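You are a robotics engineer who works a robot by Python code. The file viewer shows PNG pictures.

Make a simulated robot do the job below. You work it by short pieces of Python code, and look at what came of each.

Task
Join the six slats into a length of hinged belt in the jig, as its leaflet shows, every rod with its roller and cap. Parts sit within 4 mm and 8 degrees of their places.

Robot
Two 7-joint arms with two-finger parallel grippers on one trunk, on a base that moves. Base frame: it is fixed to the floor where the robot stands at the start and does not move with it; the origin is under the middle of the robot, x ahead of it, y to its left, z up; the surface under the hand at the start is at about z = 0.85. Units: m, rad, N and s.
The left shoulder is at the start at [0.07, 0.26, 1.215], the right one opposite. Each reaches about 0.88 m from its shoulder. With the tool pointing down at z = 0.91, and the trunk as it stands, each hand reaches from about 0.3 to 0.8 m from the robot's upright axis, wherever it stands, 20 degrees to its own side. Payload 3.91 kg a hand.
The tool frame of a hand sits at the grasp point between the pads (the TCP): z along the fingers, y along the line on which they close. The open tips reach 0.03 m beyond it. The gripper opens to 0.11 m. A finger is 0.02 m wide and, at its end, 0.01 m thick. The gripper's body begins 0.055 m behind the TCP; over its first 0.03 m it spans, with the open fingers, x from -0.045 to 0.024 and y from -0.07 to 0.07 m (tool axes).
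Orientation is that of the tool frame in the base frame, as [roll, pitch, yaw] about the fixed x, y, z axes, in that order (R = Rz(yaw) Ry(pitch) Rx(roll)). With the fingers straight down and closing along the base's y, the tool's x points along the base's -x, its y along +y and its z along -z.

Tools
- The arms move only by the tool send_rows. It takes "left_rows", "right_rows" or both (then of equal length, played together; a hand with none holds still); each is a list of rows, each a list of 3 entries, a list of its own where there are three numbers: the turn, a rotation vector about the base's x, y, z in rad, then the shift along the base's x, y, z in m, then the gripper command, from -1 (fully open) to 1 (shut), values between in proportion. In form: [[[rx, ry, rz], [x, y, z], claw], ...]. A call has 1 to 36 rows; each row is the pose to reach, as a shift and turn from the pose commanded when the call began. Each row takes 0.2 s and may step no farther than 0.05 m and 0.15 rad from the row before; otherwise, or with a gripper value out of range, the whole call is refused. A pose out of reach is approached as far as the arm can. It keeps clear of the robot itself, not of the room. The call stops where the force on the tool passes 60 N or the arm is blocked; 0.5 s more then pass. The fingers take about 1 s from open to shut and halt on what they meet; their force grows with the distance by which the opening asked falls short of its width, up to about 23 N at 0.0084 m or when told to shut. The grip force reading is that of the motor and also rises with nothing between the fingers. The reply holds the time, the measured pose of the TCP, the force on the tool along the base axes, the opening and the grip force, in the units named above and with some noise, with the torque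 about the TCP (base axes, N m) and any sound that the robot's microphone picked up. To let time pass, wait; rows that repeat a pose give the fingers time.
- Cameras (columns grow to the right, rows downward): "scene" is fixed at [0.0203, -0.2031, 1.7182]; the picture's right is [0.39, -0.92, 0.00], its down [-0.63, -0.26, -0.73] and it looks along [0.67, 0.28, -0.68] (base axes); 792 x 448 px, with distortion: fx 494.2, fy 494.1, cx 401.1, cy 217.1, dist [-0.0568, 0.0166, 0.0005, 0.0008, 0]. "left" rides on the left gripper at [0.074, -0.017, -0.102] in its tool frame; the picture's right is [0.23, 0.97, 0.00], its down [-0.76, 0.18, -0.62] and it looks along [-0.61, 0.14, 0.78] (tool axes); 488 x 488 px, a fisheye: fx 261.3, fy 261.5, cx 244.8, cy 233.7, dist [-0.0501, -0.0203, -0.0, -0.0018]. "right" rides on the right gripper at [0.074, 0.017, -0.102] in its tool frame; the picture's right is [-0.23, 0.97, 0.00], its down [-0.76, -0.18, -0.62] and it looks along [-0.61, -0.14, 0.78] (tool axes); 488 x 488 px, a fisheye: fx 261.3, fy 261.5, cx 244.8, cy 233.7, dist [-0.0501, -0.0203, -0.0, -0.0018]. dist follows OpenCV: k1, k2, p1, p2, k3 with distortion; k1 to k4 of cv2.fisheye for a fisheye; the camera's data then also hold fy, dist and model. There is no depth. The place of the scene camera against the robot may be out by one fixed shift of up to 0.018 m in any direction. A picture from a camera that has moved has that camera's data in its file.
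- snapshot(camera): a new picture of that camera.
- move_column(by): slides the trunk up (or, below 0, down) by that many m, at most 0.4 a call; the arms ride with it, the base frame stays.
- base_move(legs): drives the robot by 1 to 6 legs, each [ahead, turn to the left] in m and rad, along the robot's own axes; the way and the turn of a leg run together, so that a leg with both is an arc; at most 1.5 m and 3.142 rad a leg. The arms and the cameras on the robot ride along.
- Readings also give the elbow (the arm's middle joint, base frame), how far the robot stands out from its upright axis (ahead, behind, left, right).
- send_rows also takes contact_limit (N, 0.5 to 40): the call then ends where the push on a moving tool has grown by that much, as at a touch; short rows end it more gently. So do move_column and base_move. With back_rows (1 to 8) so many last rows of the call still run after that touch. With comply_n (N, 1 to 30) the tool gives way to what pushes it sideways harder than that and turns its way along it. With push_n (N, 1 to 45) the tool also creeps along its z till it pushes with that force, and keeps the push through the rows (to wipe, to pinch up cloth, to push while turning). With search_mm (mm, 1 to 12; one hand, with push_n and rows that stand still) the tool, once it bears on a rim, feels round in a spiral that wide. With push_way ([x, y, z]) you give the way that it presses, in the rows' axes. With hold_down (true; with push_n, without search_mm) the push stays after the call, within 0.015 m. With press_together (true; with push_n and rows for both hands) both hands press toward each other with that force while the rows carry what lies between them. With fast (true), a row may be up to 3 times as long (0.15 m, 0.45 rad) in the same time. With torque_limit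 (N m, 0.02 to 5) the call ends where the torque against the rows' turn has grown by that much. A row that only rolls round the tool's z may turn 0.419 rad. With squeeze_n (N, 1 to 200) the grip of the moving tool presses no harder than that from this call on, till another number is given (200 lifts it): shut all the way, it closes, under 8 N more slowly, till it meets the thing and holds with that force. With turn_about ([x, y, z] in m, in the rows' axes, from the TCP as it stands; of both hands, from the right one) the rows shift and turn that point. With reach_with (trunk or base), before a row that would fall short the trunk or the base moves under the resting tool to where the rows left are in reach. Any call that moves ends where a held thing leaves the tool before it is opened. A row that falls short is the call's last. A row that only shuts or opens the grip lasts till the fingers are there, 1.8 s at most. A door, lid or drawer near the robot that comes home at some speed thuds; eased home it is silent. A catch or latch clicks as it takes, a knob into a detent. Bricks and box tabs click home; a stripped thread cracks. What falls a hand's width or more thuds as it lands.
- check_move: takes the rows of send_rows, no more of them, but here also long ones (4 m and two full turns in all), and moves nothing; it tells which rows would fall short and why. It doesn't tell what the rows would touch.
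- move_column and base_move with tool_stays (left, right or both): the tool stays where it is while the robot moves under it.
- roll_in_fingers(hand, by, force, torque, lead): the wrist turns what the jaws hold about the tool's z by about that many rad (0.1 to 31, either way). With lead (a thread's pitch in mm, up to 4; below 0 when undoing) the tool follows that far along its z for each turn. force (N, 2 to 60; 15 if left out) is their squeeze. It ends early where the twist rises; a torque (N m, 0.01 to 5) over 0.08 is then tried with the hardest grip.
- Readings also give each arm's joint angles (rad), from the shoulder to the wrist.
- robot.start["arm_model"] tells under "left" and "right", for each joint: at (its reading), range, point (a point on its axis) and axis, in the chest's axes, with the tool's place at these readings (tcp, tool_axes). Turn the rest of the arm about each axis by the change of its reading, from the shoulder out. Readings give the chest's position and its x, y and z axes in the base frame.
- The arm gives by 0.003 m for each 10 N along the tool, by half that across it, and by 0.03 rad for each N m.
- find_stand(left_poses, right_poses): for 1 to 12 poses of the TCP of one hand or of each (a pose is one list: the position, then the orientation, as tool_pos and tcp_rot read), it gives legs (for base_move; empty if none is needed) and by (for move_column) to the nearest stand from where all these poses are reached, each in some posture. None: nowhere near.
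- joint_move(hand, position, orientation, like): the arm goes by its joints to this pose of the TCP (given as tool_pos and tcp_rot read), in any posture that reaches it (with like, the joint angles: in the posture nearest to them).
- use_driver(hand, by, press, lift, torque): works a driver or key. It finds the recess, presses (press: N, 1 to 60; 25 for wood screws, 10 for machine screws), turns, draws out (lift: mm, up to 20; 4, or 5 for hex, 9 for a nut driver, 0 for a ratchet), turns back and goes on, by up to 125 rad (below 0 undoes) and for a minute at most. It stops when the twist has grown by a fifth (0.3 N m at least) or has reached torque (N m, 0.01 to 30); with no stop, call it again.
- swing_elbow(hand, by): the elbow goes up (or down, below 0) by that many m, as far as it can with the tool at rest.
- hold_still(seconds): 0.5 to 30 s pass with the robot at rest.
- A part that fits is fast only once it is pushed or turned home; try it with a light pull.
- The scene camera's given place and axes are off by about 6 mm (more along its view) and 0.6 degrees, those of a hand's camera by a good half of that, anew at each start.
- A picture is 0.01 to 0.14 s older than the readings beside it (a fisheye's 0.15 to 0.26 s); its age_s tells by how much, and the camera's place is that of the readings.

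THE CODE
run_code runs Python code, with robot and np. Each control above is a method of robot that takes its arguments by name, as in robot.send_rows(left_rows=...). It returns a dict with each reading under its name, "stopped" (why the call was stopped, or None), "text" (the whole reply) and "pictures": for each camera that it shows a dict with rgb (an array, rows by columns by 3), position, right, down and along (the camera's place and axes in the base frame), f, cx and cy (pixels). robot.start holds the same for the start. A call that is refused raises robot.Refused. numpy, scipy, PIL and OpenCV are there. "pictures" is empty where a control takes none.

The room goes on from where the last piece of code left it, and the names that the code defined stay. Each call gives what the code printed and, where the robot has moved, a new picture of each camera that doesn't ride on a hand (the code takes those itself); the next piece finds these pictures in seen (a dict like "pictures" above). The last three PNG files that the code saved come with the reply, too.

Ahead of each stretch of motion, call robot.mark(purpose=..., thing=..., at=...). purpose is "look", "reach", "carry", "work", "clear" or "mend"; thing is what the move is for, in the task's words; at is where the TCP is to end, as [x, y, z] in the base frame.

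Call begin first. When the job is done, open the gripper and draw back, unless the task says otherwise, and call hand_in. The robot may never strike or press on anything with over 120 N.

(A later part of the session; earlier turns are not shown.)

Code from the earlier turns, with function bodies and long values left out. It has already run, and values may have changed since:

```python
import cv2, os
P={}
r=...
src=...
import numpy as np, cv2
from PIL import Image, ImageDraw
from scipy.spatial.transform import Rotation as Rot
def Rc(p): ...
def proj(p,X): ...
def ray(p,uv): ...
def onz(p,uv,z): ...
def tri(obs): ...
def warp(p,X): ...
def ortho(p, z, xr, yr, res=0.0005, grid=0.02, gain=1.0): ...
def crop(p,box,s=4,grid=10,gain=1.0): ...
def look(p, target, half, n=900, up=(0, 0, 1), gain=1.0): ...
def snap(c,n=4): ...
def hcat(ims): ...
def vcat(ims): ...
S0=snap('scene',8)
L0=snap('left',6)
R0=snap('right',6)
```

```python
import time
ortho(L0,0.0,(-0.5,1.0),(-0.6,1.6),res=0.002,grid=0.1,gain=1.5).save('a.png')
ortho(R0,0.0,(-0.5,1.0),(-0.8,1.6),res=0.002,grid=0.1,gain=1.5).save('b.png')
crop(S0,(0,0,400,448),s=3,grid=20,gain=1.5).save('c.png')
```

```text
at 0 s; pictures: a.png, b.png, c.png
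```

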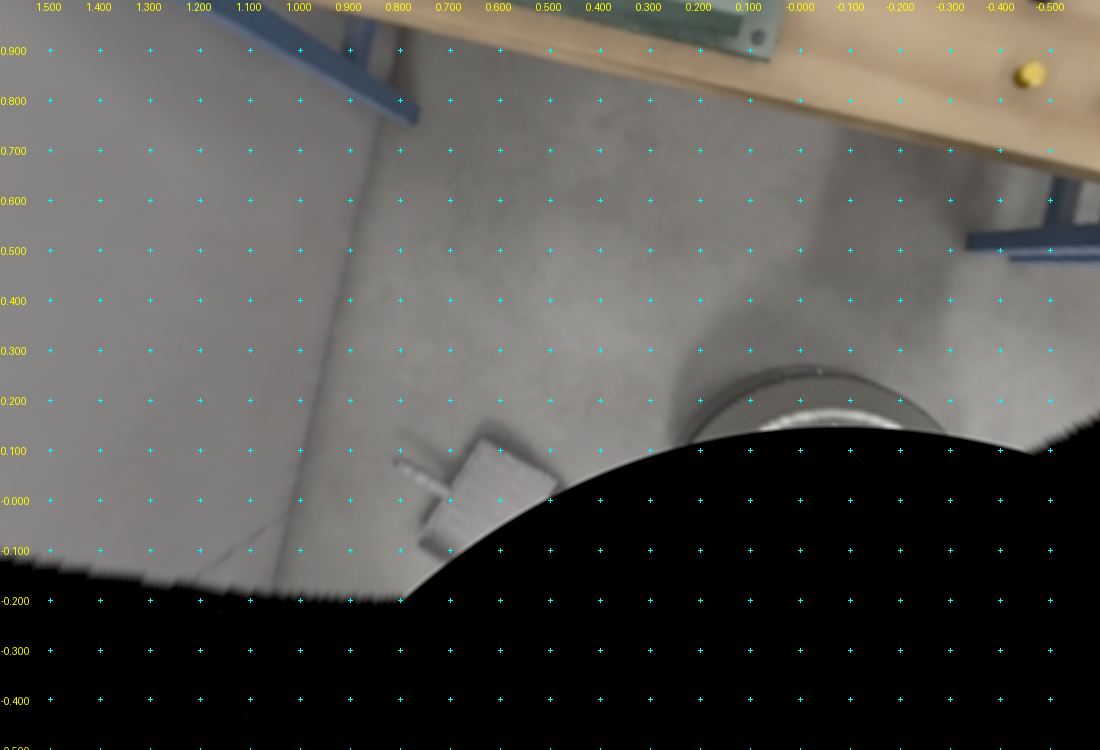

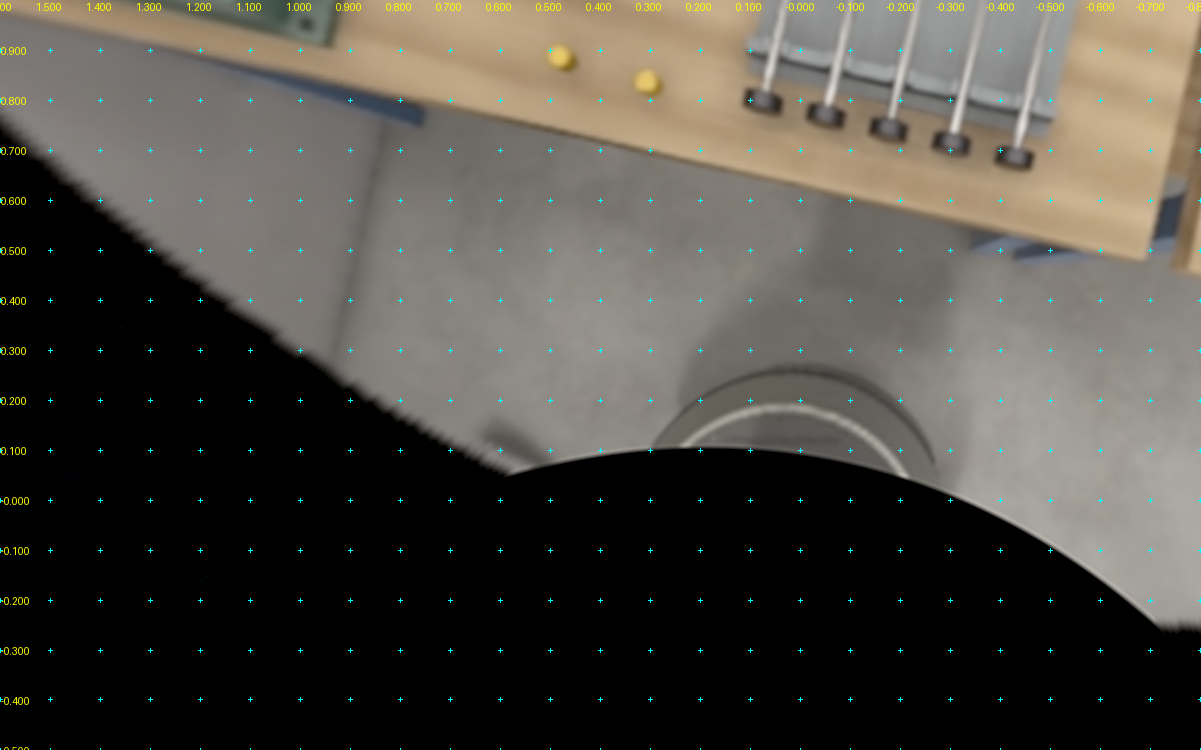

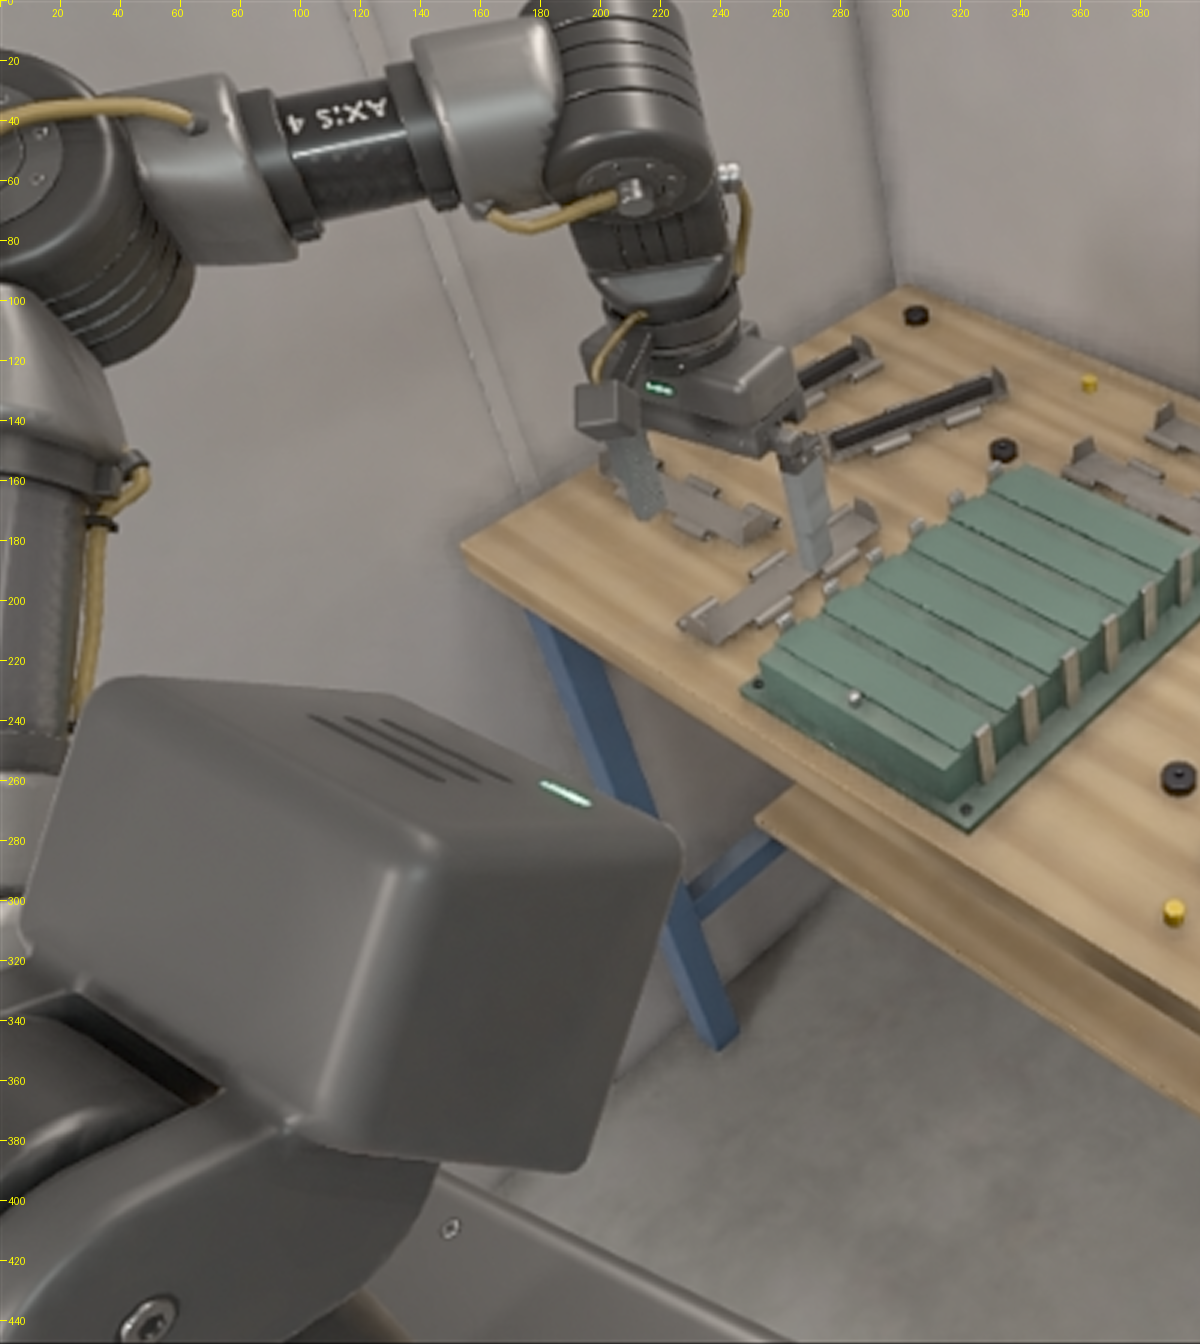

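```python
src2 = r'''
from scipy.optimize import least_squares
AM=robot.start['arm_model']
def rv(v): return Rot.from_rotvec(v).as_matrix()
def _ax(a,t):
    K=np.array([[0,-a[2],a[1]],[a[2],0,-a[0]],[-a[1],a[0],0]]); return np.eye(3)+np.sin(t)*K+(1-np.cos(t))*K@K
_M={h:dict(at=np.array(AM[h]['at']),pt=np.array(AM[h]['point']),ax=np.array(AM[h]['axis'])/np.linalg.norm(AM[h]['axis'],axis=1,keepdims=True),tcp=np.array(AM[h]['tcp']),R=Rot.from_matrix(np.array(AM[h]['tool_axes']).T).as_matrix(),rg=np.array(AM[h]['range'])) for h in ['left','right']}
def fk(h,q):
    m=_M[h]; R=np.eye(3); t=np.zeros(3); pts=[]; axs=[]
    for i in range(7):
        pts.append(R@m['pt'][i]+t); axs.append(R@m['ax'][i])
        Ri=_ax(m['ax'][i],q[i]-m['at'][i]); t=t+R@(m['pt'][i]-Ri@m['pt'][i]); R=R@Ri
    return R@m['tcp']+t,R@m['R'],np.array(pts),np.array(axs)
def ik(h,p,R,q0,it=60,mg=0.03):
    m=_M[h]; q=np.array(q0,float); lo=m['rg'][:,0]+mg; hi=m['rg'][:,1]-mg
    for k in range(it):
        P,Q,pts,axs=fk(h,q)
        e=np.r_[p-P,0.25*Rot.from_matrix(R@Q.T).as_rotvec()]
        if np.linalg.norm(e)<2e-4: break
        J=np.vstack([np.cross(axs,P-pts).T,0.25*axs.T]); free=np.ones(7)
        for _ in range(3):
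            Jf=J*free; dq=Jf.T@np.linalg.solve(Jf@Jf.T+2e-4*np.eye(6),e)
            bad=((q<=lo+1e-9)&(dq<0))|((q>=hi-1e-9)&(dq>0))
            if not bad.any(): break
            free[bad]=0
        s=np.abs(dq).max(); dq*=min(1,0.3/(s+1e-12)); q=np.clip(q+dq,lo,hi)
    return q,np.linalg.norm(e)
def eul(R): return Rot.from_matrix(R).as_euler('xyz')
def mat(e): return Rot.from_euler('xyz',e).as_matrix()
def Rz(a): return rv([0,0,a])
DOWN=np.diag([-1.,1,-1])
def ori(yaw,tilt=0,roll=0):
    # tool down, camera toward -x; tilt>0 points the fingers toward +x (camera goes below); then yaw about z. degrees
    return Rz(np.radians(yaw))@rv([np.radians(roll),0,0])@rv([0,-np.radians(tilt),0])@DOWN
'''
open('k.py','w').write(src2); exec(src2)
TH=np.radians(-12.6); B=Rz(TH)
def uvz(X): return np.asarray(X)@B
def xyz(U): return np.asarray(U)@B.T
# rough fit of the scene camera
pts=[]
for s,l,r,z in [((391.5,304),(96.5,116.5),(379.5,125),None),((415.5,320.5),(73,107.5),(352,118.5),None),((393,259),(117,174.5),(396.5,172),None),((408.5,284.5),(91.5,146.5),(374,152),None),((322.5,276),(183,129.5),(435,127.5),None),((476,262),(56,192),(327,208.5),None)]:
    X,e=tri([(L0,l),(R0,r)]); print(X,uvz(X),e); pts.append((X,s))
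pts.append((onz(L0,(419.5,242),0.85),(153.5,181.5)))
pts.append((onz(L0,(309.5,185.5),0.856),(246.5,230)))
pts.append((onz(R0,(312,116),0.87),(452.5,336.5)));pts.append((onz(R0,(212,115),0.87),(536,385.5)))
def adj(p,x):
    q=dict(p); q['position']=p['position']+x[:3]; R=rv(x[3:6])
    for k in ['right','down','along']: q[k]=R@p[k]
    return q
f=lambda x: np.r_[np.concatenate([proj(adj(S0,x),X)-s for X,s in pts]),x[:3]/0.012,x[3:]/0.01]
xs=least_squares(f,np.zeros(6)).x; print(xs,f(xs))
S0c=adj(S0,xs)
def borth(p,z,ur,vr,res=0.0005,grid=0.02,gain=1.0):
    q=dict(p)
    for k in ['position','right','down','along']: q[k]=uvz(p[k])
    return ortho(q,z,ur,vr,res,grid,gain)
borth(S0c,0.857,(0.5,1.2),(-0.3,1.0),res=0.0009,grid=0.05,gain=1.2).save('a.png')
r_=uvz(ray(S0c,(252,273.5))); c_=uvz(S0c['position'])
for v in (0.85,0.88,0.91): print('shelf',c_+r_*(v-c_[1])/r_[1])
print('leg',uvz(onz(S0c,(241,350),0)), 'tab corner',uvz(onz(S0c,(301,95),0.85)))
r_=uvz(ray(S0c,(286,10))); print('wall corner',c_+r_*(0.98-c_[1])/r_[1])
for px in [(421,206),(571,289.5)]: print('leaf',uvz(onz(S0c,px,0.85)))
for px,v in [((463,92.5),None),((631,172),None)]:
    r_=uvz(ray(S0c,px)); print([c_+r_*(z-c_[2])/r_[2] for z in (1.05,1.1,1.15)])
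```

```text
[0.6026 0.0428 0.8562] [0.5787 0.1732 0.8562] [0.21813348339267152, 0.19782043894513038]
[ 0.5842 -0.019   0.8552] [0.5743 0.1089 0.8552] [0.4969449739672585, 0.49339424919516633]
[0.7205 0.0906 0.8524] [0.6834 0.2456 0.8524] [0.31377175716347844, 0.2711936988992442]
[0.6657 0.0295 0.8512] [0.6432 0.174  0.8512] [0.4198842467070659, 0.38829116912824]
[0.6146 0.2138 0.8476] [0.5532 0.3427 0.8476] [0.2526581583175697, 0.18484615722361136]
[ 0.7867 -0.0878  0.8527] [0.7869 0.0859 0.8527] [0.11589885742596935, 0.12033542060963637]
[ 0.0117 -0.0203 -0.0167  0.002   0.0036  0.0035] [-0.002  -0.1598  0.0408 -0.1754  0.0979  0.7586  0.2002  1.0069  1.1077  1.8549  0.3744  0.258  -0.9807 -1.5491  0.2592  0.064  -0.3749 -0.2563 -0.4232
 -1.552   0.9739 -1.695  -1.3925  0.1958  0.355   0.3498]
shelf [0.6728 0.85   0.3971]
shelf [0.6896 0.88   0.3602]
shelf [0.7063 0.91   0.3234]
leg [0.5578 0.9117 0.    ] tab corner [1.1101 0.95   0.85  ]
wall corner [1.1284 0.98   1.1295]
leaf [0.8754 0.2973 0.85  ]
leaf [ 0.8392 -0.1212  0.85  ]
[array([1.1232, 0.3362, 1.05  ]), array([1.0432, 0.2942, 1.1   ]), array([0.9631, 0.2522, 1.15  ])]
[array([ 1.0404, -0.1292,  1.05  ]), array([ 0.9667, -0.1355,  1.1   ]), array([ 0.893 , -0.1418,  1.15  ])]
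at 0 s; pictures: a.png
```

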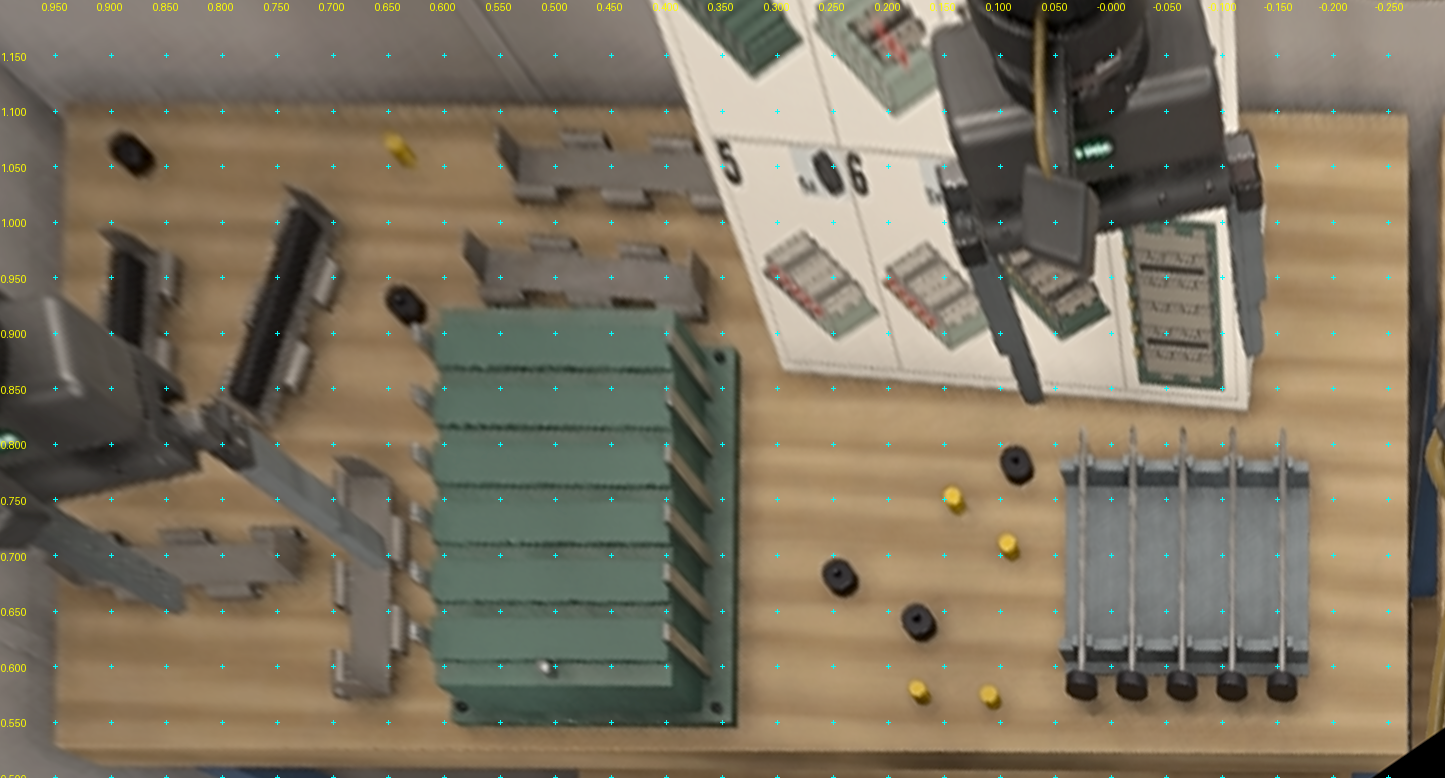

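```python
ZT=0.842
borth(S0c,0.848,(0.5,1.15),(0.25,1.0),res=0.0006,grid=0.05,gain=1.3).save('a.png')
qL0=np.array(robot.start['left_joint angles']); qR0=np.array(robot.start['right_joint angles'])
key={ # bench frame
'A':('left',(0.68,0.67,ZT+.03),ori(0)),
'B':('left',(0.695,0.83,ZT+.03),ori(90)),
'B-':('left',(0.695,0.83,ZT+.03),ori(-90)),
'C':('left',(0.875,0.88,ZT+.04),ori(0)),
'D':('left',(0.92,0.75,ZT+.04),ori(-20)),
'E':('left',(0.95,0.47,ZT+.03),ori(90)),
'E-':('left',(0.95,0.47,ZT+.03),ori(-90)),
'F':('left',(1.05,0.44,ZT+.03),ori(90)),
'F-':('left',(1.05,0.44,ZT+.03),ori(-90)),
'j1':('left',(0.59,0.467,ZT+.08),ori(90)),
'j1-':('left',(0.59,0.467,ZT+.08),ori(-90)),
'j6':('left',(0.85,0.467,ZT+.08),ori(90)),
'rolfar':('left',(1.04,0.87,ZT+.028),ori(20,45)),
'capfar':('left',(1.05,0.63,ZT+.028),ori(0,45)),
'capnear':('left',(0.575,0.11,ZT+.028),ori(-45,45)),
'rolr':('left',(0.787,0.086,ZT+.028),ori(-45,45)),
'put1':('left',(0.62,0.61,ZT+.08),ori(90,-45)),
'put5':('left',(0.82,0.61,ZT+.08),ori(90,-45)),
'rod5':('right',(0.60,-0.155,ZT+.05),ori(0)),
'ins1a':('right',(0.62,0.14,ZT+.08),ori(90)),
'ins1b':('right',(0.62,0.35,ZT+.08),ori(90)),
'ins5b':('right',(0.82,0.35,ZT+.08),ori(90)),
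'ins5b45':('right',(0.82,0.33,ZT+.08),ori(90,45)),
}
def evalstand(u,v,hd,zc,keys=None):
    Rb=Rz(np.radians(hd)); c=np.array([u,v,zc])
    for k,(h,p,R) in key.items():
        if keys and k not in keys: continue
        q0=(qL0 if h=='left' else qR0).copy()
        P0,Q0,_,_=fk(h,q0); pt=Rb.T@(np.array(p)-c); Rt=Rb.T@R
        w=Rot.from_matrix(Rt@Q0.T).as_rotvec(); q=q0
        for s in np.linspace(0.1,1,10):
            q,e=ik(h,P0+(pt-P0)*s,rv(w*s)@Q0,q,mg=0.005)
        el=Rb@fk(h,q)[2][3]+c
        print('%-8s err %.3f'%(k,e),np.round(q,2),'elbow',np.round(el,2))
for st in [(0.26,0.42,0,1.215),(0.28,0.40,0,1.1)]:
    print(st); evalstand(*st)
```

```text
(0.26, 0.42, 0, 1.215)
A        err 0.001 [ 1.43  0.69 -1.67  2.13 -1.46 -0.19  3.  ] elbow [0.64 0.9  1.17]
B        err 0.144 [ 0.61  1.06 -0.58  1.5  -1.46 -0.19  3.  ] elbow [0.47 1.   1.07]
B-       err 0.000 [ 1.9   0.94 -2.42  1.98 -0.97 -0.04  0.95] elbow [0.57 0.97 1.27]
C        err 0.000 [ 1.73  0.62 -2.35  1.07 -1.    0.42  2.1 ] elbow [0.65 0.88 1.24]
D        err 0.000 [ 1.7   0.35 -2.35  0.98 -0.98  0.49  1.96] elbow [0.69 0.79 1.24]
E        err 0.000 [ 1.3  -0.23 -0.22  0.1  -0.73 -1.35  2.57] elbow [0.69 0.59 1.15]
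E-       err 0.017 [ 1.48 -0.34 -2.56  0.27 -1.04  0.89  0.94] elbow [0.68 0.54 1.16]
F        err 0.224 [ 1.51 -0.32 -2.56  0.04 -1.46  1.05  3.  ] elbow [0.68 0.55 1.17]
F-       err 0.113 [ 1.47 -0.34 -2.56  0.18 -0.77  1.02  1.18] elbow [0.68 0.54 1.15]
j1       err 0.358 [ 1.47 -0.4  -2.56  0.46 -1.46  1.83  3.  ] elbow [0.67 0.52 1.15]
j1-      err 0.000 [ 1.82 -0.02 -1.98  2.27 -1.1  -0.06  2.22] elbow [0.7  0.64 1.3 ]
j6       err 0.061 [ 1.08 -0.32  0.39  0.58 -1.46 -2.    3.  ] elbow [0.66 0.57 1.07]
rolfar   err 0.000 [ 1.53  0.53 -2.25  0.93 -0.47 -0.26  2.47] elbow [0.67 0.85 1.18]
capfar   err 0.000 [ 1.54  0.25 -2.21  1.02 -0.48 -0.32  2.43] elbow [0.7  0.75 1.18]
capnear  err 0.000 [ 0.65 -0.4  -1.55  1.53 -0.17 -1.4   1.12] elbow [0.53 0.51 0.95]
rolr     err 0.038 [ 1.06 -0.4  -1.48  0.98 -0.55 -0.75  1.5 ] elbow [0.63 0.51 1.05]
put1     err 0.179 [ 0.1   0.67 -0.07  1.78 -1.46  0.2   3.  ] elbow [0.39 0.91 0.92]
put5     err 0.096 [ 1.3   0.07 -2.56  0.04 -1.46  2.    3.  ] elbow [0.69 0.69 1.09]
rod5     err 0.000 [ 2.14  1.5  -2.41  1.9  -1.3  -0.05  1.95] elbow [ 0.38 -0.22  1.22]
ins1a    err 0.000 [ 1.88  0.72 -2.18  2.43 -1.13 -0.14  1.61] elbow [ 0.62 -0.07  1.29]
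ins1b    err 0.000 [ 1.84  0.07 -2.02  2.23 -1.07 -0.04  2.09] elbow [0.7  0.16 1.3 ]
ins5b    err 0.000 [ 1.87  0.02 -2.26  1.48 -0.91  0.35  1.47] elbow [0.7  0.18 1.31]
ins5b45  err 0.000 [ 1.61  0.56 -2.04  1.63 -0.4   0.35  1.2 ] elbow [ 0.67 -0.02  1.21]
(0.28, 0.4, 0, 1.1)
A        err 0.020 [ 1.77  0.81 -1.71  2.28 -1.46  0.14  3.  ] elbow [0.63 0.91 1.15]
B        err 0.163 [ 1.96  0.98 -2.25  1.3  -1.46  0.62  3.  ] elbow [0.57 0.96 1.17]
B-       err 0.000 [ 2.24  1.05 -2.38  2.12 -1.23  0.16  0.96] elbow [0.53 0.98 1.21]
C        err 0.000 [ 1.99  0.7  -2.36  1.21 -1.19  0.47  2.04] elbow [0.64 0.89 1.2 ]
D        err 0.000 [ 1.94  0.44 -2.32  1.17 -1.14  0.53  1.94] elbow [0.69 0.8  1.21]
E        err 0.148 [ 1.58 -0.27 -2.56  0.04 -1.46  1.14  3.  ] elbow [0.71 0.54 1.08]
E-       err 0.000 [ 1.86 -0.19 -2.5   0.83 -0.92  0.85  1.18] elbow [0.71 0.57 1.18]
F        err 0.182 [ 1.62 -0.29 -2.56  0.04 -1.46  1.1   3.  ] elbow [0.71 0.53 1.09]
F-       err 0.087 [ 1.8  -0.22 -2.56  0.64 -0.62  0.99  1.39] elbow [0.71 0.56 1.16]
j1       err 0.357 [ 2.29 -0.4  -2.56  1.23 -1.46  2.    3.  ] elbow [0.62 0.5  1.31]
j1-      err 0.000 [ 2.1   0.09 -1.77  2.43 -1.07  0.24  2.35] elbow [0.68 0.66 1.29]
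j6       err 0.189 [ 1.6  -0.29 -2.56  0.04 -1.46  1.22  3.  ] elbow [0.71 0.53 1.08]
rolfar   err 0.000 [ 1.79  0.67 -2.24  1.19 -0.65 -0.27  2.48] elbow [0.66 0.88 1.15]
capfar   err 0.000 [ 1.78  0.39 -2.16  1.31 -0.67 -0.33  2.5 ] elbow [0.71 0.78 1.16]
capnear  err 0.080 [ 1.38 -0.4  -1.53  1.94 -1.46 -0.93  3.  ] elbow [0.68 0.49 1.04]
rolr     err 0.032 [ 1.21 -0.4  -1.23  1.16 -1.01 -0.89  1.78] elbow [0.67 0.49 0.99]
put1     err 0.226 [ 1.46  0.99 -1.65  1.49 -1.46  1.1   3.  ] elbow [0.58 0.96 1.07]
put5     err 0.132 [ 1.71  0.15 -2.56  0.52 -1.46  1.94  3.  ] elbow [0.73 0.7  1.13]
rod5     err 0.048 [ 2.51  1.37 -2.56  2.03 -1.46  0.14  2.15] elbow [ 0.43 -0.23  1.16]
ins1a    err 0.011 [ 2.49  0.47 -2.56  2.51 -0.7   0.2   1.7 ] elbow [ 0.58 -0.02  1.36]
ins1b    err 0.000 [ 2.1   0.08 -1.81  2.3  -1.07  0.27  2.23] elbow [0.68 0.14 1.29]
ins5b    err 0.000 [ 2.08  0.02 -2.14  1.57 -1.01  0.51  1.54] elbow [0.69 0.16 1.27]
ins5b45  err 0.000 [ 1.81  0.59 -1.93  1.8  -0.53  0.36  1.4 ] elbow [ 0.67 -0.05  1.17]
at 0 s; pictures: a.png
```

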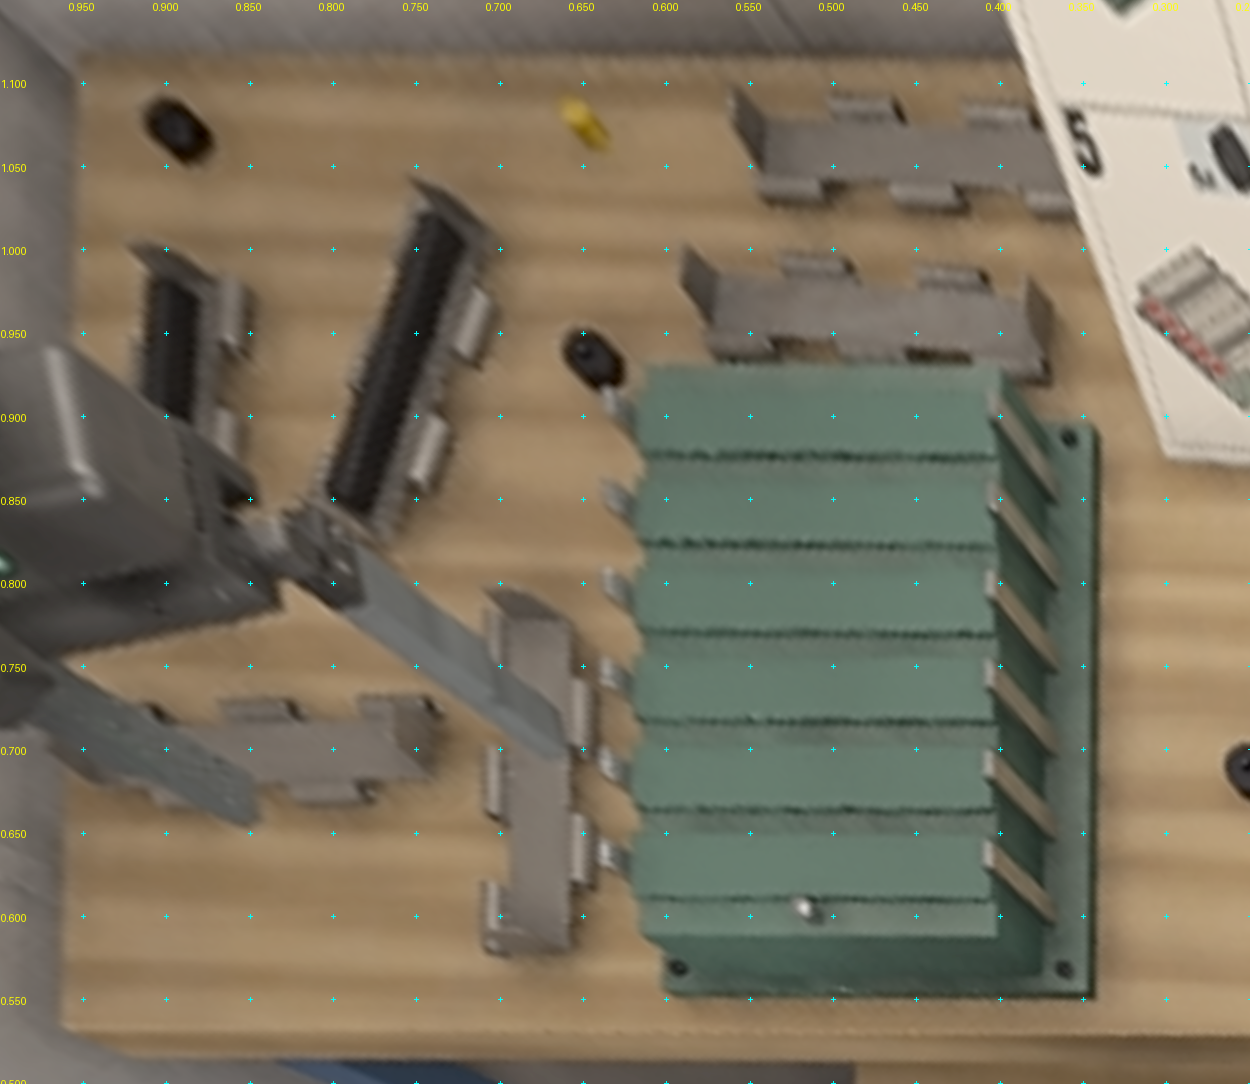

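```python
S0=snap('scene',24); S0c=adj(S0,xs); R0=snap('right',16)
# leaflet plane from its four corners in the scene picture
cor=np.array([(420.5,206),(571,289.8),(631.5,172),(463,92.3)])
def leafc(x):
    o=x[:3]; R=rv(x[3:6]); W,H=x[6:8]
    return np.array([o,o-W*R[:,1],o-W*R[:,1]+H*R[:,2],o+H*R[:,2]])
x0=np.r_[xyz([0.875,0.297,0.845]),Rot.from_matrix(Rz(-0.3)@rv([0,0.4,0])).as_rotvec(),0.42,0.297]
sol=least_squares(lambda x:np.r_[(proj(S0c,leafc(x))-cor).ravel(),(leafc(x)[:2,2]-0.845)*500],x0); LC=leafc(sol.x); print(sol.x,sol.fun,uvz(LC))
def leafview(p,a0=0,a1=1,b0=0,b1=1,res=0.0003,C=None):
    C=LC if C is None else C
    W=np.linalg.norm(C[1]-C[0]);H=np.linalg.norm(C[3]-C[0])
    a=np.arange(a0,a1,res/W); b=np.arange(b1,b0,-res/H)
    X=C[0]+a[None,:,None]*(C[1]-C[0])+b[:,None,None]*(C[3]-C[0])
    return Image.fromarray(warp(p,X))
leafview(S0c).save('a.png')
hcat([leafview(S0c,0.72,1,0,0.5,0.00018),leafview(R0,0.72,1,0,0.5,0.00018)]).save('b.png')
```

```text
[ 0.931   0.1011  0.8466  0.0866  0.468  -0.3259  0.4243  0.2926] [ 1.4356 -2.0566 -1.4716  1.5818  1.4246 -2.2159 -1.4046  2.8481  0.8216 -0.8185] [[ 0.8865  0.3018  0.8466]
 [ 0.8382 -0.1198  0.8434]
 [ 0.9706 -0.137   1.1038]
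 [ 1.0189  0.2846  1.1071]]
at 0 s; pictures: a.png, b.png
```

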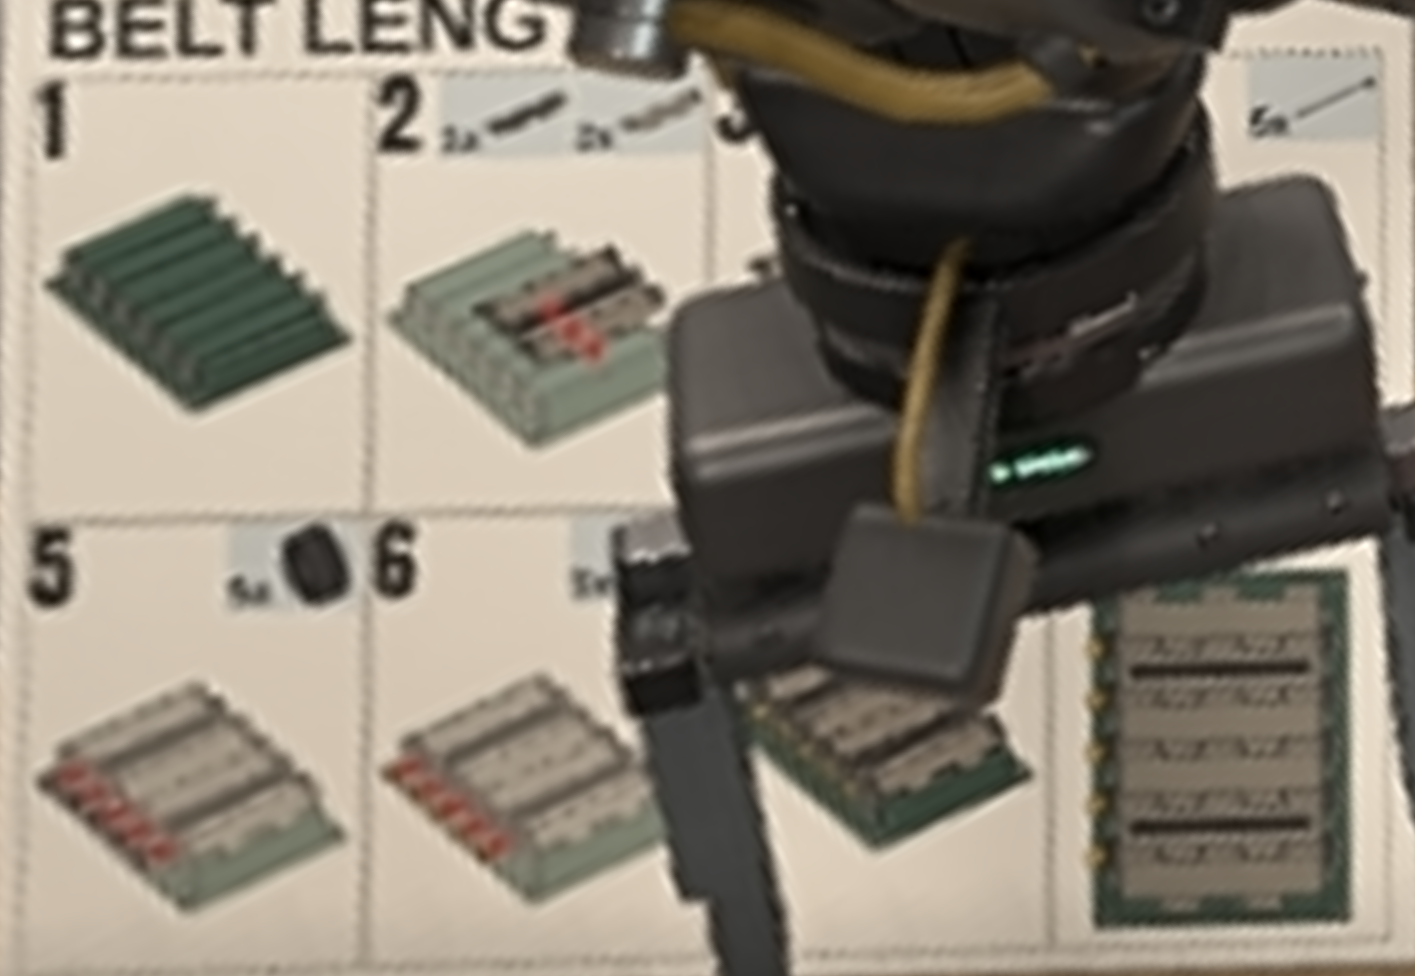

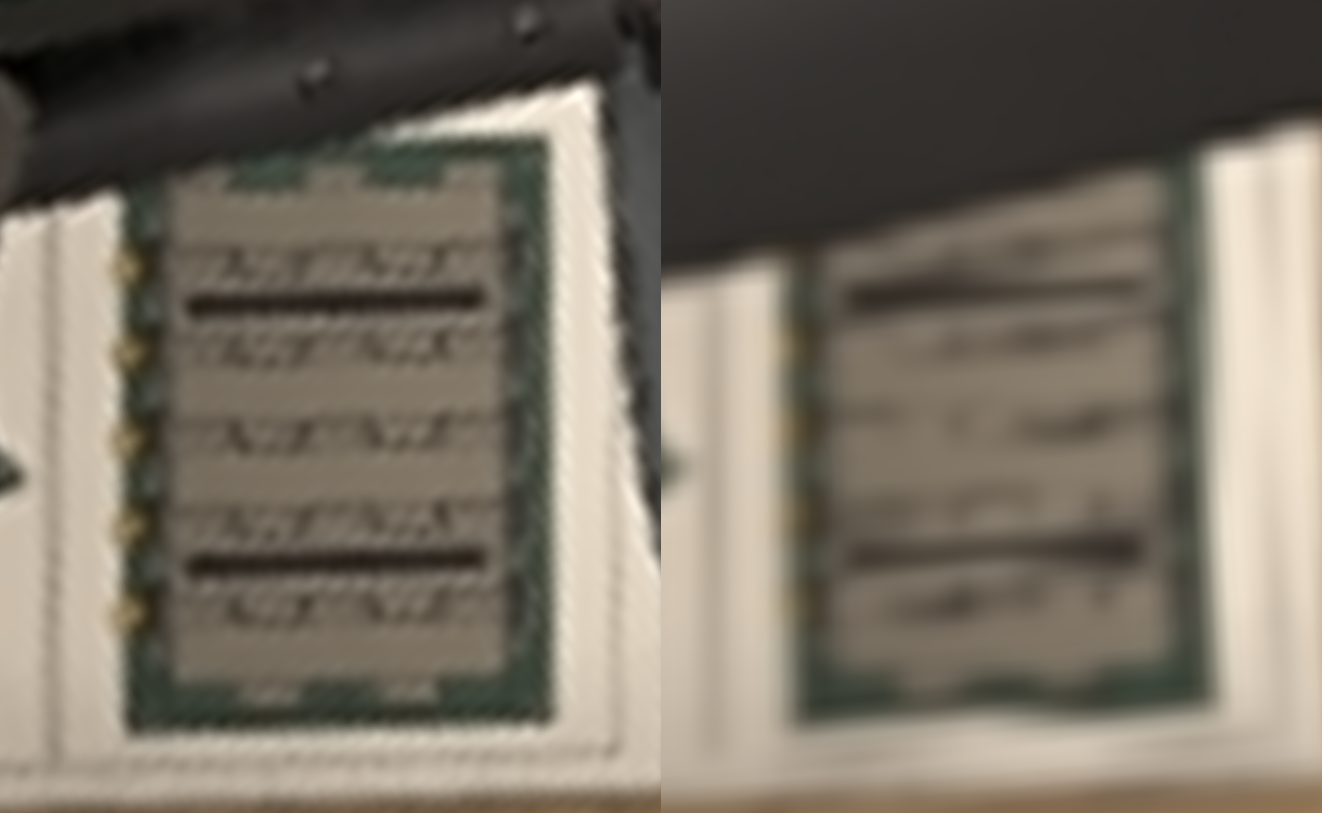

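```python
key={
'A':('left',(0.68,0.68,ZT+.03),(0,0)),
'A180':('left',(0.68,0.68,ZT+.03),(-180,0)),
'B':('left',(0.70,0.845,ZT+.03),(-90,0)),
'C':('left',(0.885,0.885,ZT+.04),(-180,0)),
'D':('left',(0.925,0.755,ZT+.04),(-20,0)),
'E':('left',(0.96,0.47,ZT+.03),(-270,0)),
'F':('left',(1.06,0.44,ZT+.03),(-270,0)),
'F-':('left',(1.06,0.44,ZT+.03),(-90,0)),
'j1':('left',(0.595,0.467,ZT+.08),(-90,0)),
'j1up':('left',(0.595,0.467,ZT+.14),(-90,0)),
'j6':('left',(0.85,0.467,ZT+.08),(-90,0)),
'rolfar':('left',(1.06,0.885,ZT+.028),(-150,-45)),
'capfar':('left',(1.065,0.64,ZT+.028),(-165,-45)),
'capnear':('left',(0.575,0.11,ZT+.028),(-225,-45)),
'capnear2':('left',(0.575,0.17,ZT+.028),(-225,-45)),
'rolr':('left',(0.787,0.086,ZT+.028),(-225,-45)),
'put1':('left',(0.62,0.61,ZT+.08),(-90,45)),
'put5':('left',(0.82,0.61,ZT+.08),(-90,45)),
'rod5':('right',(0.60,-0.155,ZT+.05),(0,0)),
'rod1':('right',(0.60,0.025,ZT+.05),(0,0)),
'ins1a':('right',(0.62,0.14,ZT+.08),(90,0)),
'ins1b':('right',(0.62,0.35,ZT+.08),(90,0)),
'ins5b':('right',(0.82,0.35,ZT+.08),(90,0)),
'ins5b30':('right',(0.82,0.33,ZT+.08),(90,30)),
}
def evalstand(u,v,hd,zc,keys=None):
    Rb=Rz(np.radians(hd)); c=np.array([u,v,zc])
    for k,(h,p,(yw,tl)) in key.items():
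        if keys and k not in keys: continue
        q0=(qL0 if h=='left' else qR0).copy()
        P0,Q0,_,_=fk(h,q0); pt=Rb.T@(np.array(p)-c); q=q0
        for s in np.linspace(0.05,1,20):
            q,e=ik(h,P0+(pt-P0)*min(1,s*1.5),ori((yw-hd)*s,tl*s),q,mg=0.005,it=25)
        q,e=ik(h,pt,ori(yw-hd,tl),q,mg=0.005,it=200)
        el=Rb@fk(h,q)[2][3]+c
        print('%-8s err %.3f'%(k,e),np.round(q,2),'elbow',np.round(el,2))
for st in [(0.25,0.29,0,1.215),(0.25,0.29,-20,1.215),(0.25,0.29,-20,1.13)]:
    print(st); evalstand(*st)
```

```text
(0.25, 0.29, 0, 1.215)
A        err 0.000 [ 1.82  0.95 -2.27  2.02 -1.06 -0.08  2.58] elbow [0.56 0.84 1.25]
A180     err 0.000 [ 1.95  0.86 -2.51  2.03 -0.89 -0.05 -0.53] elbow [0.57 0.82 1.29]
B        err 0.000 [ 1.99  1.09 -2.56  1.63 -0.95  0.15  0.49] elbow [0.5  0.88 1.27]
C        err 0.016 [ 1.6   0.59 -2.56  0.54 -0.88  0.8  -1.31] elbow [0.65 0.74 1.2 ]
D        err 0.000 [ 1.57  0.35 -2.56  0.47 -0.96  0.84  1.62] elbow [0.68 0.67 1.19]
E        err 0.005 [ 1.53 -0.11 -2.56  0.4  -0.97  0.84 -2.32] elbow [0.69 0.49 1.17]
F        err 0.100 [ 1.59 -0.07 -2.56  0.54 -0.58  0.85 -1.94] elbow [0.7  0.51 1.2 ]
F-       err 0.096 [ 1.54 -0.11 -2.56  0.41 -0.68  0.88  1.09] elbow [0.69 0.49 1.18]
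j1       err 0.000 [ 1.81  0.37 -2.05  2.45 -1.15 -0.14  1.99] elbow [0.68 0.66 1.29]
j1up     err 0.000 [ 1.96  0.41 -1.95  2.51 -1.16  0.05  2.04] elbow [0.66 0.67 1.34]
j6       err 0.000 [ 1.87  0.2  -2.35  1.43 -0.89  0.39  1.25] elbow [0.68 0.6  1.31]
rolfar   err 0.024 [ 1.43  0.47 -2.56  0.43 -0.31  0.13 -0.43] elbow [0.66 0.71 1.14]
capfar   err 0.023 [ 1.32  0.08 -1.8   0.04 -0.61 -0.03 -1.21] elbow [0.69 0.55 1.11]
capnear  err 0.000 [ 1.27 -0.39 -1.88  1.89 -1.42 -1.1  -0.09] elbow [0.64 0.38 1.11]
capnear2 err 0.000 [ 1.43 -0.39 -2.05  2.1  -1.45 -1.1   0.25] elbow [0.65 0.38 1.15]
rolr     err 0.000 [ 0.72 -0.19 -0.98  1.38 -0.57 -1.07 -2.19] elbow [0.57 0.45 0.95]
put1     err 0.000 [ 1.76  1.34 -2.2   2.13 -0.63  0.39  0.79] elbow [0.43 0.91 1.22]
put5     err 0.000 [ 1.71  0.86 -2.24  1.42 -0.46  0.79  0.85] elbow [0.58 0.82 1.23]
rod5     err 0.000 [ 1.94  1.24 -2.3   2.23 -1.19 -0.13  2.49] elbow [ 0.46 -0.32  1.25]
rod1     err 0.030 [ 1.4   0.85 -1.62  2.35 -1.46 -0.17  3.  ] elbow [ 0.59 -0.24  1.17]
ins1a    err 0.000 [ 1.83  0.31 -2.05  2.33 -1.11 -0.09  1.94] elbow [ 0.68 -0.06  1.29]
ins1b    err 0.000 [ 1.88 -0.26 -2.02  1.87 -0.99  0.14  2.1 ] elbow [0.67 0.15 1.31]
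ins5b    err 0.000 [ 1.85 -0.35 -2.38  1.1  -0.82  0.61  1.58] elbow [0.66 0.18 1.29]
ins5b30  err 0.000 [ 1.73  0.1  -2.14  1.43 -0.5   0.31  1.49] elbow [0.7  0.02 1.26]
(0.25, 0.29, -20, 1.215)
A        err 0.000 [ 2.08  1.62 -2.39  2.24 -1.34 -0.21  2.52] elbow [0.55 0.86 1.2 ]
A180     err 0.000 [ 2.18  1.63 -2.48  2.24 -1.35 -0.21 -0.62] elbow [0.55 0.86 1.19]
B        err 0.000 [ 1.29  1.79 -1.67  1.75 -1.19 -0.01  0.31] elbow [0.49 0.88 1.23]
C        err 0.000 [ 1.81  1.18 -2.56  0.84 -1.    0.56 -1.44] elbow [0.67 0.78 1.23]
D        err 0.000 [ 1.85  1.06 -2.5   1.12 -0.99  0.41  1.68] elbow [0.7  0.74 1.25]
E        err 0.000 [ 1.81  0.54 -2.56  1.27 -0.77  0.43 -1.99] elbow [0.78 0.57 1.27]
F        err 0.021 [ 1.49  0.22 -2.56  0.29 -0.96  0.92 -2.36] elbow [0.77 0.45 1.16]
F-       err 0.020 [ 1.47  0.2  -2.56  0.22 -1.    0.94  0.74] elbow [0.77 0.44 1.15]
j1       err 0.053 [ 2.    0.61 -2.56  2.51 -0.8  -0.18  1.94] elbow [0.76 0.6  1.33]
j1up     err 0.068 [ 2.25  0.62 -2.56  2.51 -0.8   0.11  1.94] elbow [0.72 0.61 1.4 ]
j6       err 0.000 [ 1.96  0.76 -2.35  1.83 -1.02  0.15  1.35] elbow [0.75 0.65 1.3 ]
rolfar   err 0.000 [ 1.54  1.05 -2.5   0.8  -0.3  -0.06 -0.55] elbow [0.7  0.74 1.18]
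capfar   err 0.000 [ 1.73  0.86 -2.56  1.32 -0.41 -0.43 -0.45] elbow [0.74 0.68 1.23]
capnear  err 0.019 [ 1.58 -0.4  -2.19  2.13 -1.46 -0.97  0.69] elbow [0.67 0.24 1.2 ]
capnear2 err 0.032 [ 1.63 -0.4  -2.32  2.3  -1.46 -1.03  0.88] elbow [0.67 0.24 1.21]
rolr     err 0.000 [ 1.81 -0.15 -2.56  1.77 -0.36 -0.7  -0.24] elbow [0.72 0.32 1.28]
put1     err 0.000 [-0.04  1.99 -1.14  2.26  0.1   0.41  0.66] elbow [0.54 0.84 1.34]
put5     err 0.000 [ 2.    1.48 -2.4   1.67 -0.7   0.66  0.69] elbow [0.59 0.84 1.22]
rod5     err 0.000 [ 1.82  0.67 -2.21  1.93 -1.05  0.02  2.43] elbow [ 0.44 -0.28  1.27]
rod1     err 0.000 [ 1.51  0.35 -1.71  2.07 -1.46 -0.13  2.94] elbow [ 0.54 -0.2   1.19]
ins1a    err 0.000 [ 1.88 -0.06 -2.07  1.98 -0.98  0.09  1.64] elbow [ 0.58 -0.06  1.31]
ins1b    err 0.032 [ 1.51 -0.4  -1.61  1.57 -1.46 -0.06  1.61] elbow [0.6  0.07 1.19]
ins5b    err 0.117 [ 1.66 -0.4  -1.92  1.08 -1.16  0.31  1.15] elbow [0.6  0.07 1.23]
ins5b30  err 0.005 [ 1.61 -0.4  -2.03  0.85 -0.7   0.59  1.19] elbow [0.6  0.07 1.21]
(0.25, 0.29, -20, 1.13)
A        err 0.038 [ 2.43  1.47 -2.56  2.32 -1.46 -0.02  2.73] elbow [0.59 0.84 1.16]
A180     err 0.038 [ 2.43  1.47 -2.56  2.32 -1.46 -0.02 -0.41] elbow [0.59 0.84 1.16]
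B        err 0.093 [ 2.34  1.56 -2.56  1.42 -1.46  0.07  0.21] elbow [0.56 0.85 1.13]
C        err 0.000 [ 2.05  1.18 -2.56  0.81 -1.29  0.5  -1.61] elbow [0.67 0.78 1.18]
D        err 0.000 [ 2.09  1.07 -2.54  1.15 -1.2   0.42  1.61] elbow [0.69 0.75 1.21]
E        err 0.000 [ 1.99  0.55 -2.56  1.34 -0.89  0.51 -2.  ] elbow [0.76 0.58 1.24]
F        err 0.017 [ 1.61  0.2  -2.56  0.24 -1.21  0.97 -2.56] elbow [0.78 0.44 1.12]
F-       err 0.017 [ 1.62  0.2  -2.56  0.26 -1.2   0.97  0.6 ] elbow [0.78 0.44 1.12]
j1       err 0.071 [ 2.36  0.62 -2.56  2.51 -0.79  0.22  1.94] elbow [0.7  0.62 1.34]
j1up     err 0.069 [ 2.63  0.61 -2.56  2.51 -0.79  0.48  1.95] elbow [0.64 0.64 1.4 ]
j6       err 0.000 [ 2.14  0.77 -2.31  1.86 -1.16  0.29  1.35] elbow [0.73 0.66 1.27]
rolfar   err 0.000 [ 1.85  1.14 -2.52  0.96 -0.5  -0.11 -0.7 ] elbow [0.68 0.77 1.15]
capfar   err 0.000 [ 1.96  0.92 -2.56  1.44 -0.58 -0.4  -0.47] elbow [0.73 0.7  1.2 ]
capnear  err 0.019 [ 1.86 -0.4  -2.01  2.3  -1.46 -0.75  0.79] elbow [0.65 0.24 1.21]
capnear2 err 0.030 [ 1.92 -0.4  -2.11  2.51 -1.46 -0.81  1.  ] elbow [0.65 0.24 1.23]
rolr     err 0.000 [ 2.01 -0.1  -2.46  1.89 -0.47 -0.6  -0.16] elbow [0.71 0.34 1.27]
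put1     err 0.000 [ 0.21  2.19 -1.18  2.36 -0.    0.55  0.78] elbow [0.49 0.83 1.33]
put5     err 0.000 [ 2.27  1.53 -2.32  1.72 -1.04  0.67  0.7 ] elbow [0.57 0.85 1.14]
rod5     err 0.000 [ 2.    0.69 -2.16  2.   -1.16  0.18  2.47] elbow [ 0.42 -0.28  1.24]
rod1     err 0.003 [ 1.72  0.36 -1.66  2.14 -1.46  0.1   3.  ] elbow [ 0.53 -0.2   1.18]
ins1a    err 0.000 [ 2.05 -0.01 -1.95  2.03 -1.02  0.27  1.67] elbow [ 0.56 -0.07  1.29]
ins1b    err 0.029 [ 1.75 -0.4  -1.52  1.62 -1.46  0.15  1.68] elbow [0.6  0.07 1.19]
ins5b    err 0.110 [ 1.87 -0.4  -1.92  1.13 -1.16  0.52  1.22] elbow [0.59 0.07 1.22]
ins5b30  err 0.000 [ 1.74 -0.4  -1.89  0.85 -0.87  0.65  1.16] elbow [0.6  0.07 1.18]
at 0 s; pictures: none, as the robot has not moved
```

```python
def drive_sim(legs,x=0,y=0,h=0,n=30):
    out=[]
    for d,t in legs:
        for i in range(n):
            x+=d/n*np.cos(h+t/n/2); y+=d/n*np.sin(h+t/n/2); h+=t/n; out.append((x,y,h))
    return np.array(out)
h0=-0.003-TH
def mk(z): return [[0.05,z[0]],[z[1],0],[0.17,-(h0+z[0])]]
z=least_squares(lambda z: drive_sim(mk(z),0,0,h0)[-1,:2]-[0.25,0.30],[0.8,0.2]).x
legs=mk(z); path=drive_sim(legs,0,0,h0); print(legs,path[-1])
for nm,(px,py) in {'hand':(0.5526,0.3077),'handcorner':(0.60,0.38),'elbow':(0.335,0.425)}.items():
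    print(nm,(path[:,1]+px*np.sin(path[:,2])+py*np.cos(path[:,2])).max())
print('dustpan',np.hypot(path[:,0]+0.072,path[:,1]-0.481).min(),np.hypot(path[:,0]+0.016,path[:,1]-0.647).min())
```

```text
[[0.05, np.float64(0.9448280841151336)], [np.float64(0.19752952994962916), 0], [0.17, np.float64(-1.1617395698664192)]] [ 0.25  0.3  -0.  ]
hand 0.8688440560468169
handcorner 0.95180286990509
elbow 0.8159233483043901
dustpan 0.3128286055414985 0.414149964809979
at 0 s; pictures: none, as the robot has not moved
```

```python
for L1,L3 in [(0.05,0.2),(0.08,0.22),(0.1,0.25),(0.05,0.28),(0.12,0.3)]:
    def mk(z): return [[L1,z[0]],[z[1],0],[L3,-(h0+z[0])]]
    z=least_squares(lambda z: drive_sim(mk(z),0,0,h0)[-1,:2]-[0.25,0.295],[0.8,0.2]).x
    legs=mk(z); path=drive_sim(legs,0,0,h0)
    print(np.round(legs,3).tolist(),[round((path[:,1]+px*np.sin(path[:,2])+py*np.cos(path[:,2])).max(),3) for px,py in [(0.60,0.38),(0.335,0.425)]],'dustpan',np.hypot(path[:,0]+0.072,path[:,1]-0.481).min().round(3))
```

```text
[[0.05, 0.993], [0.167, 0.0], [0.2, -1.21]] [np.float64(0.94), np.float64(0.808)] dustpan 0.311
[[0.08, 1.088], [0.123, 0.0], [0.22, -1.305]] [np.float64(0.939), np.float64(0.808)] dustpan 0.31
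[[0.1, 1.203], [0.078, 0.0], [0.25, -1.42]] [np.float64(0.937), np.float64(0.807)] dustpan 0.309
[[0.05, 1.167], [0.098, 0.0], [0.28, -1.384]] [np.float64(0.929), np.float64(0.804)] dustpan 0.302
[[0.12, 1.411], [0.012, 0.0], [0.3, -1.627]] [np.float64(0.934), np.float64(0.806)] dustpan 0.306
at 0 s; pictures: none, as the robot has not moved
```

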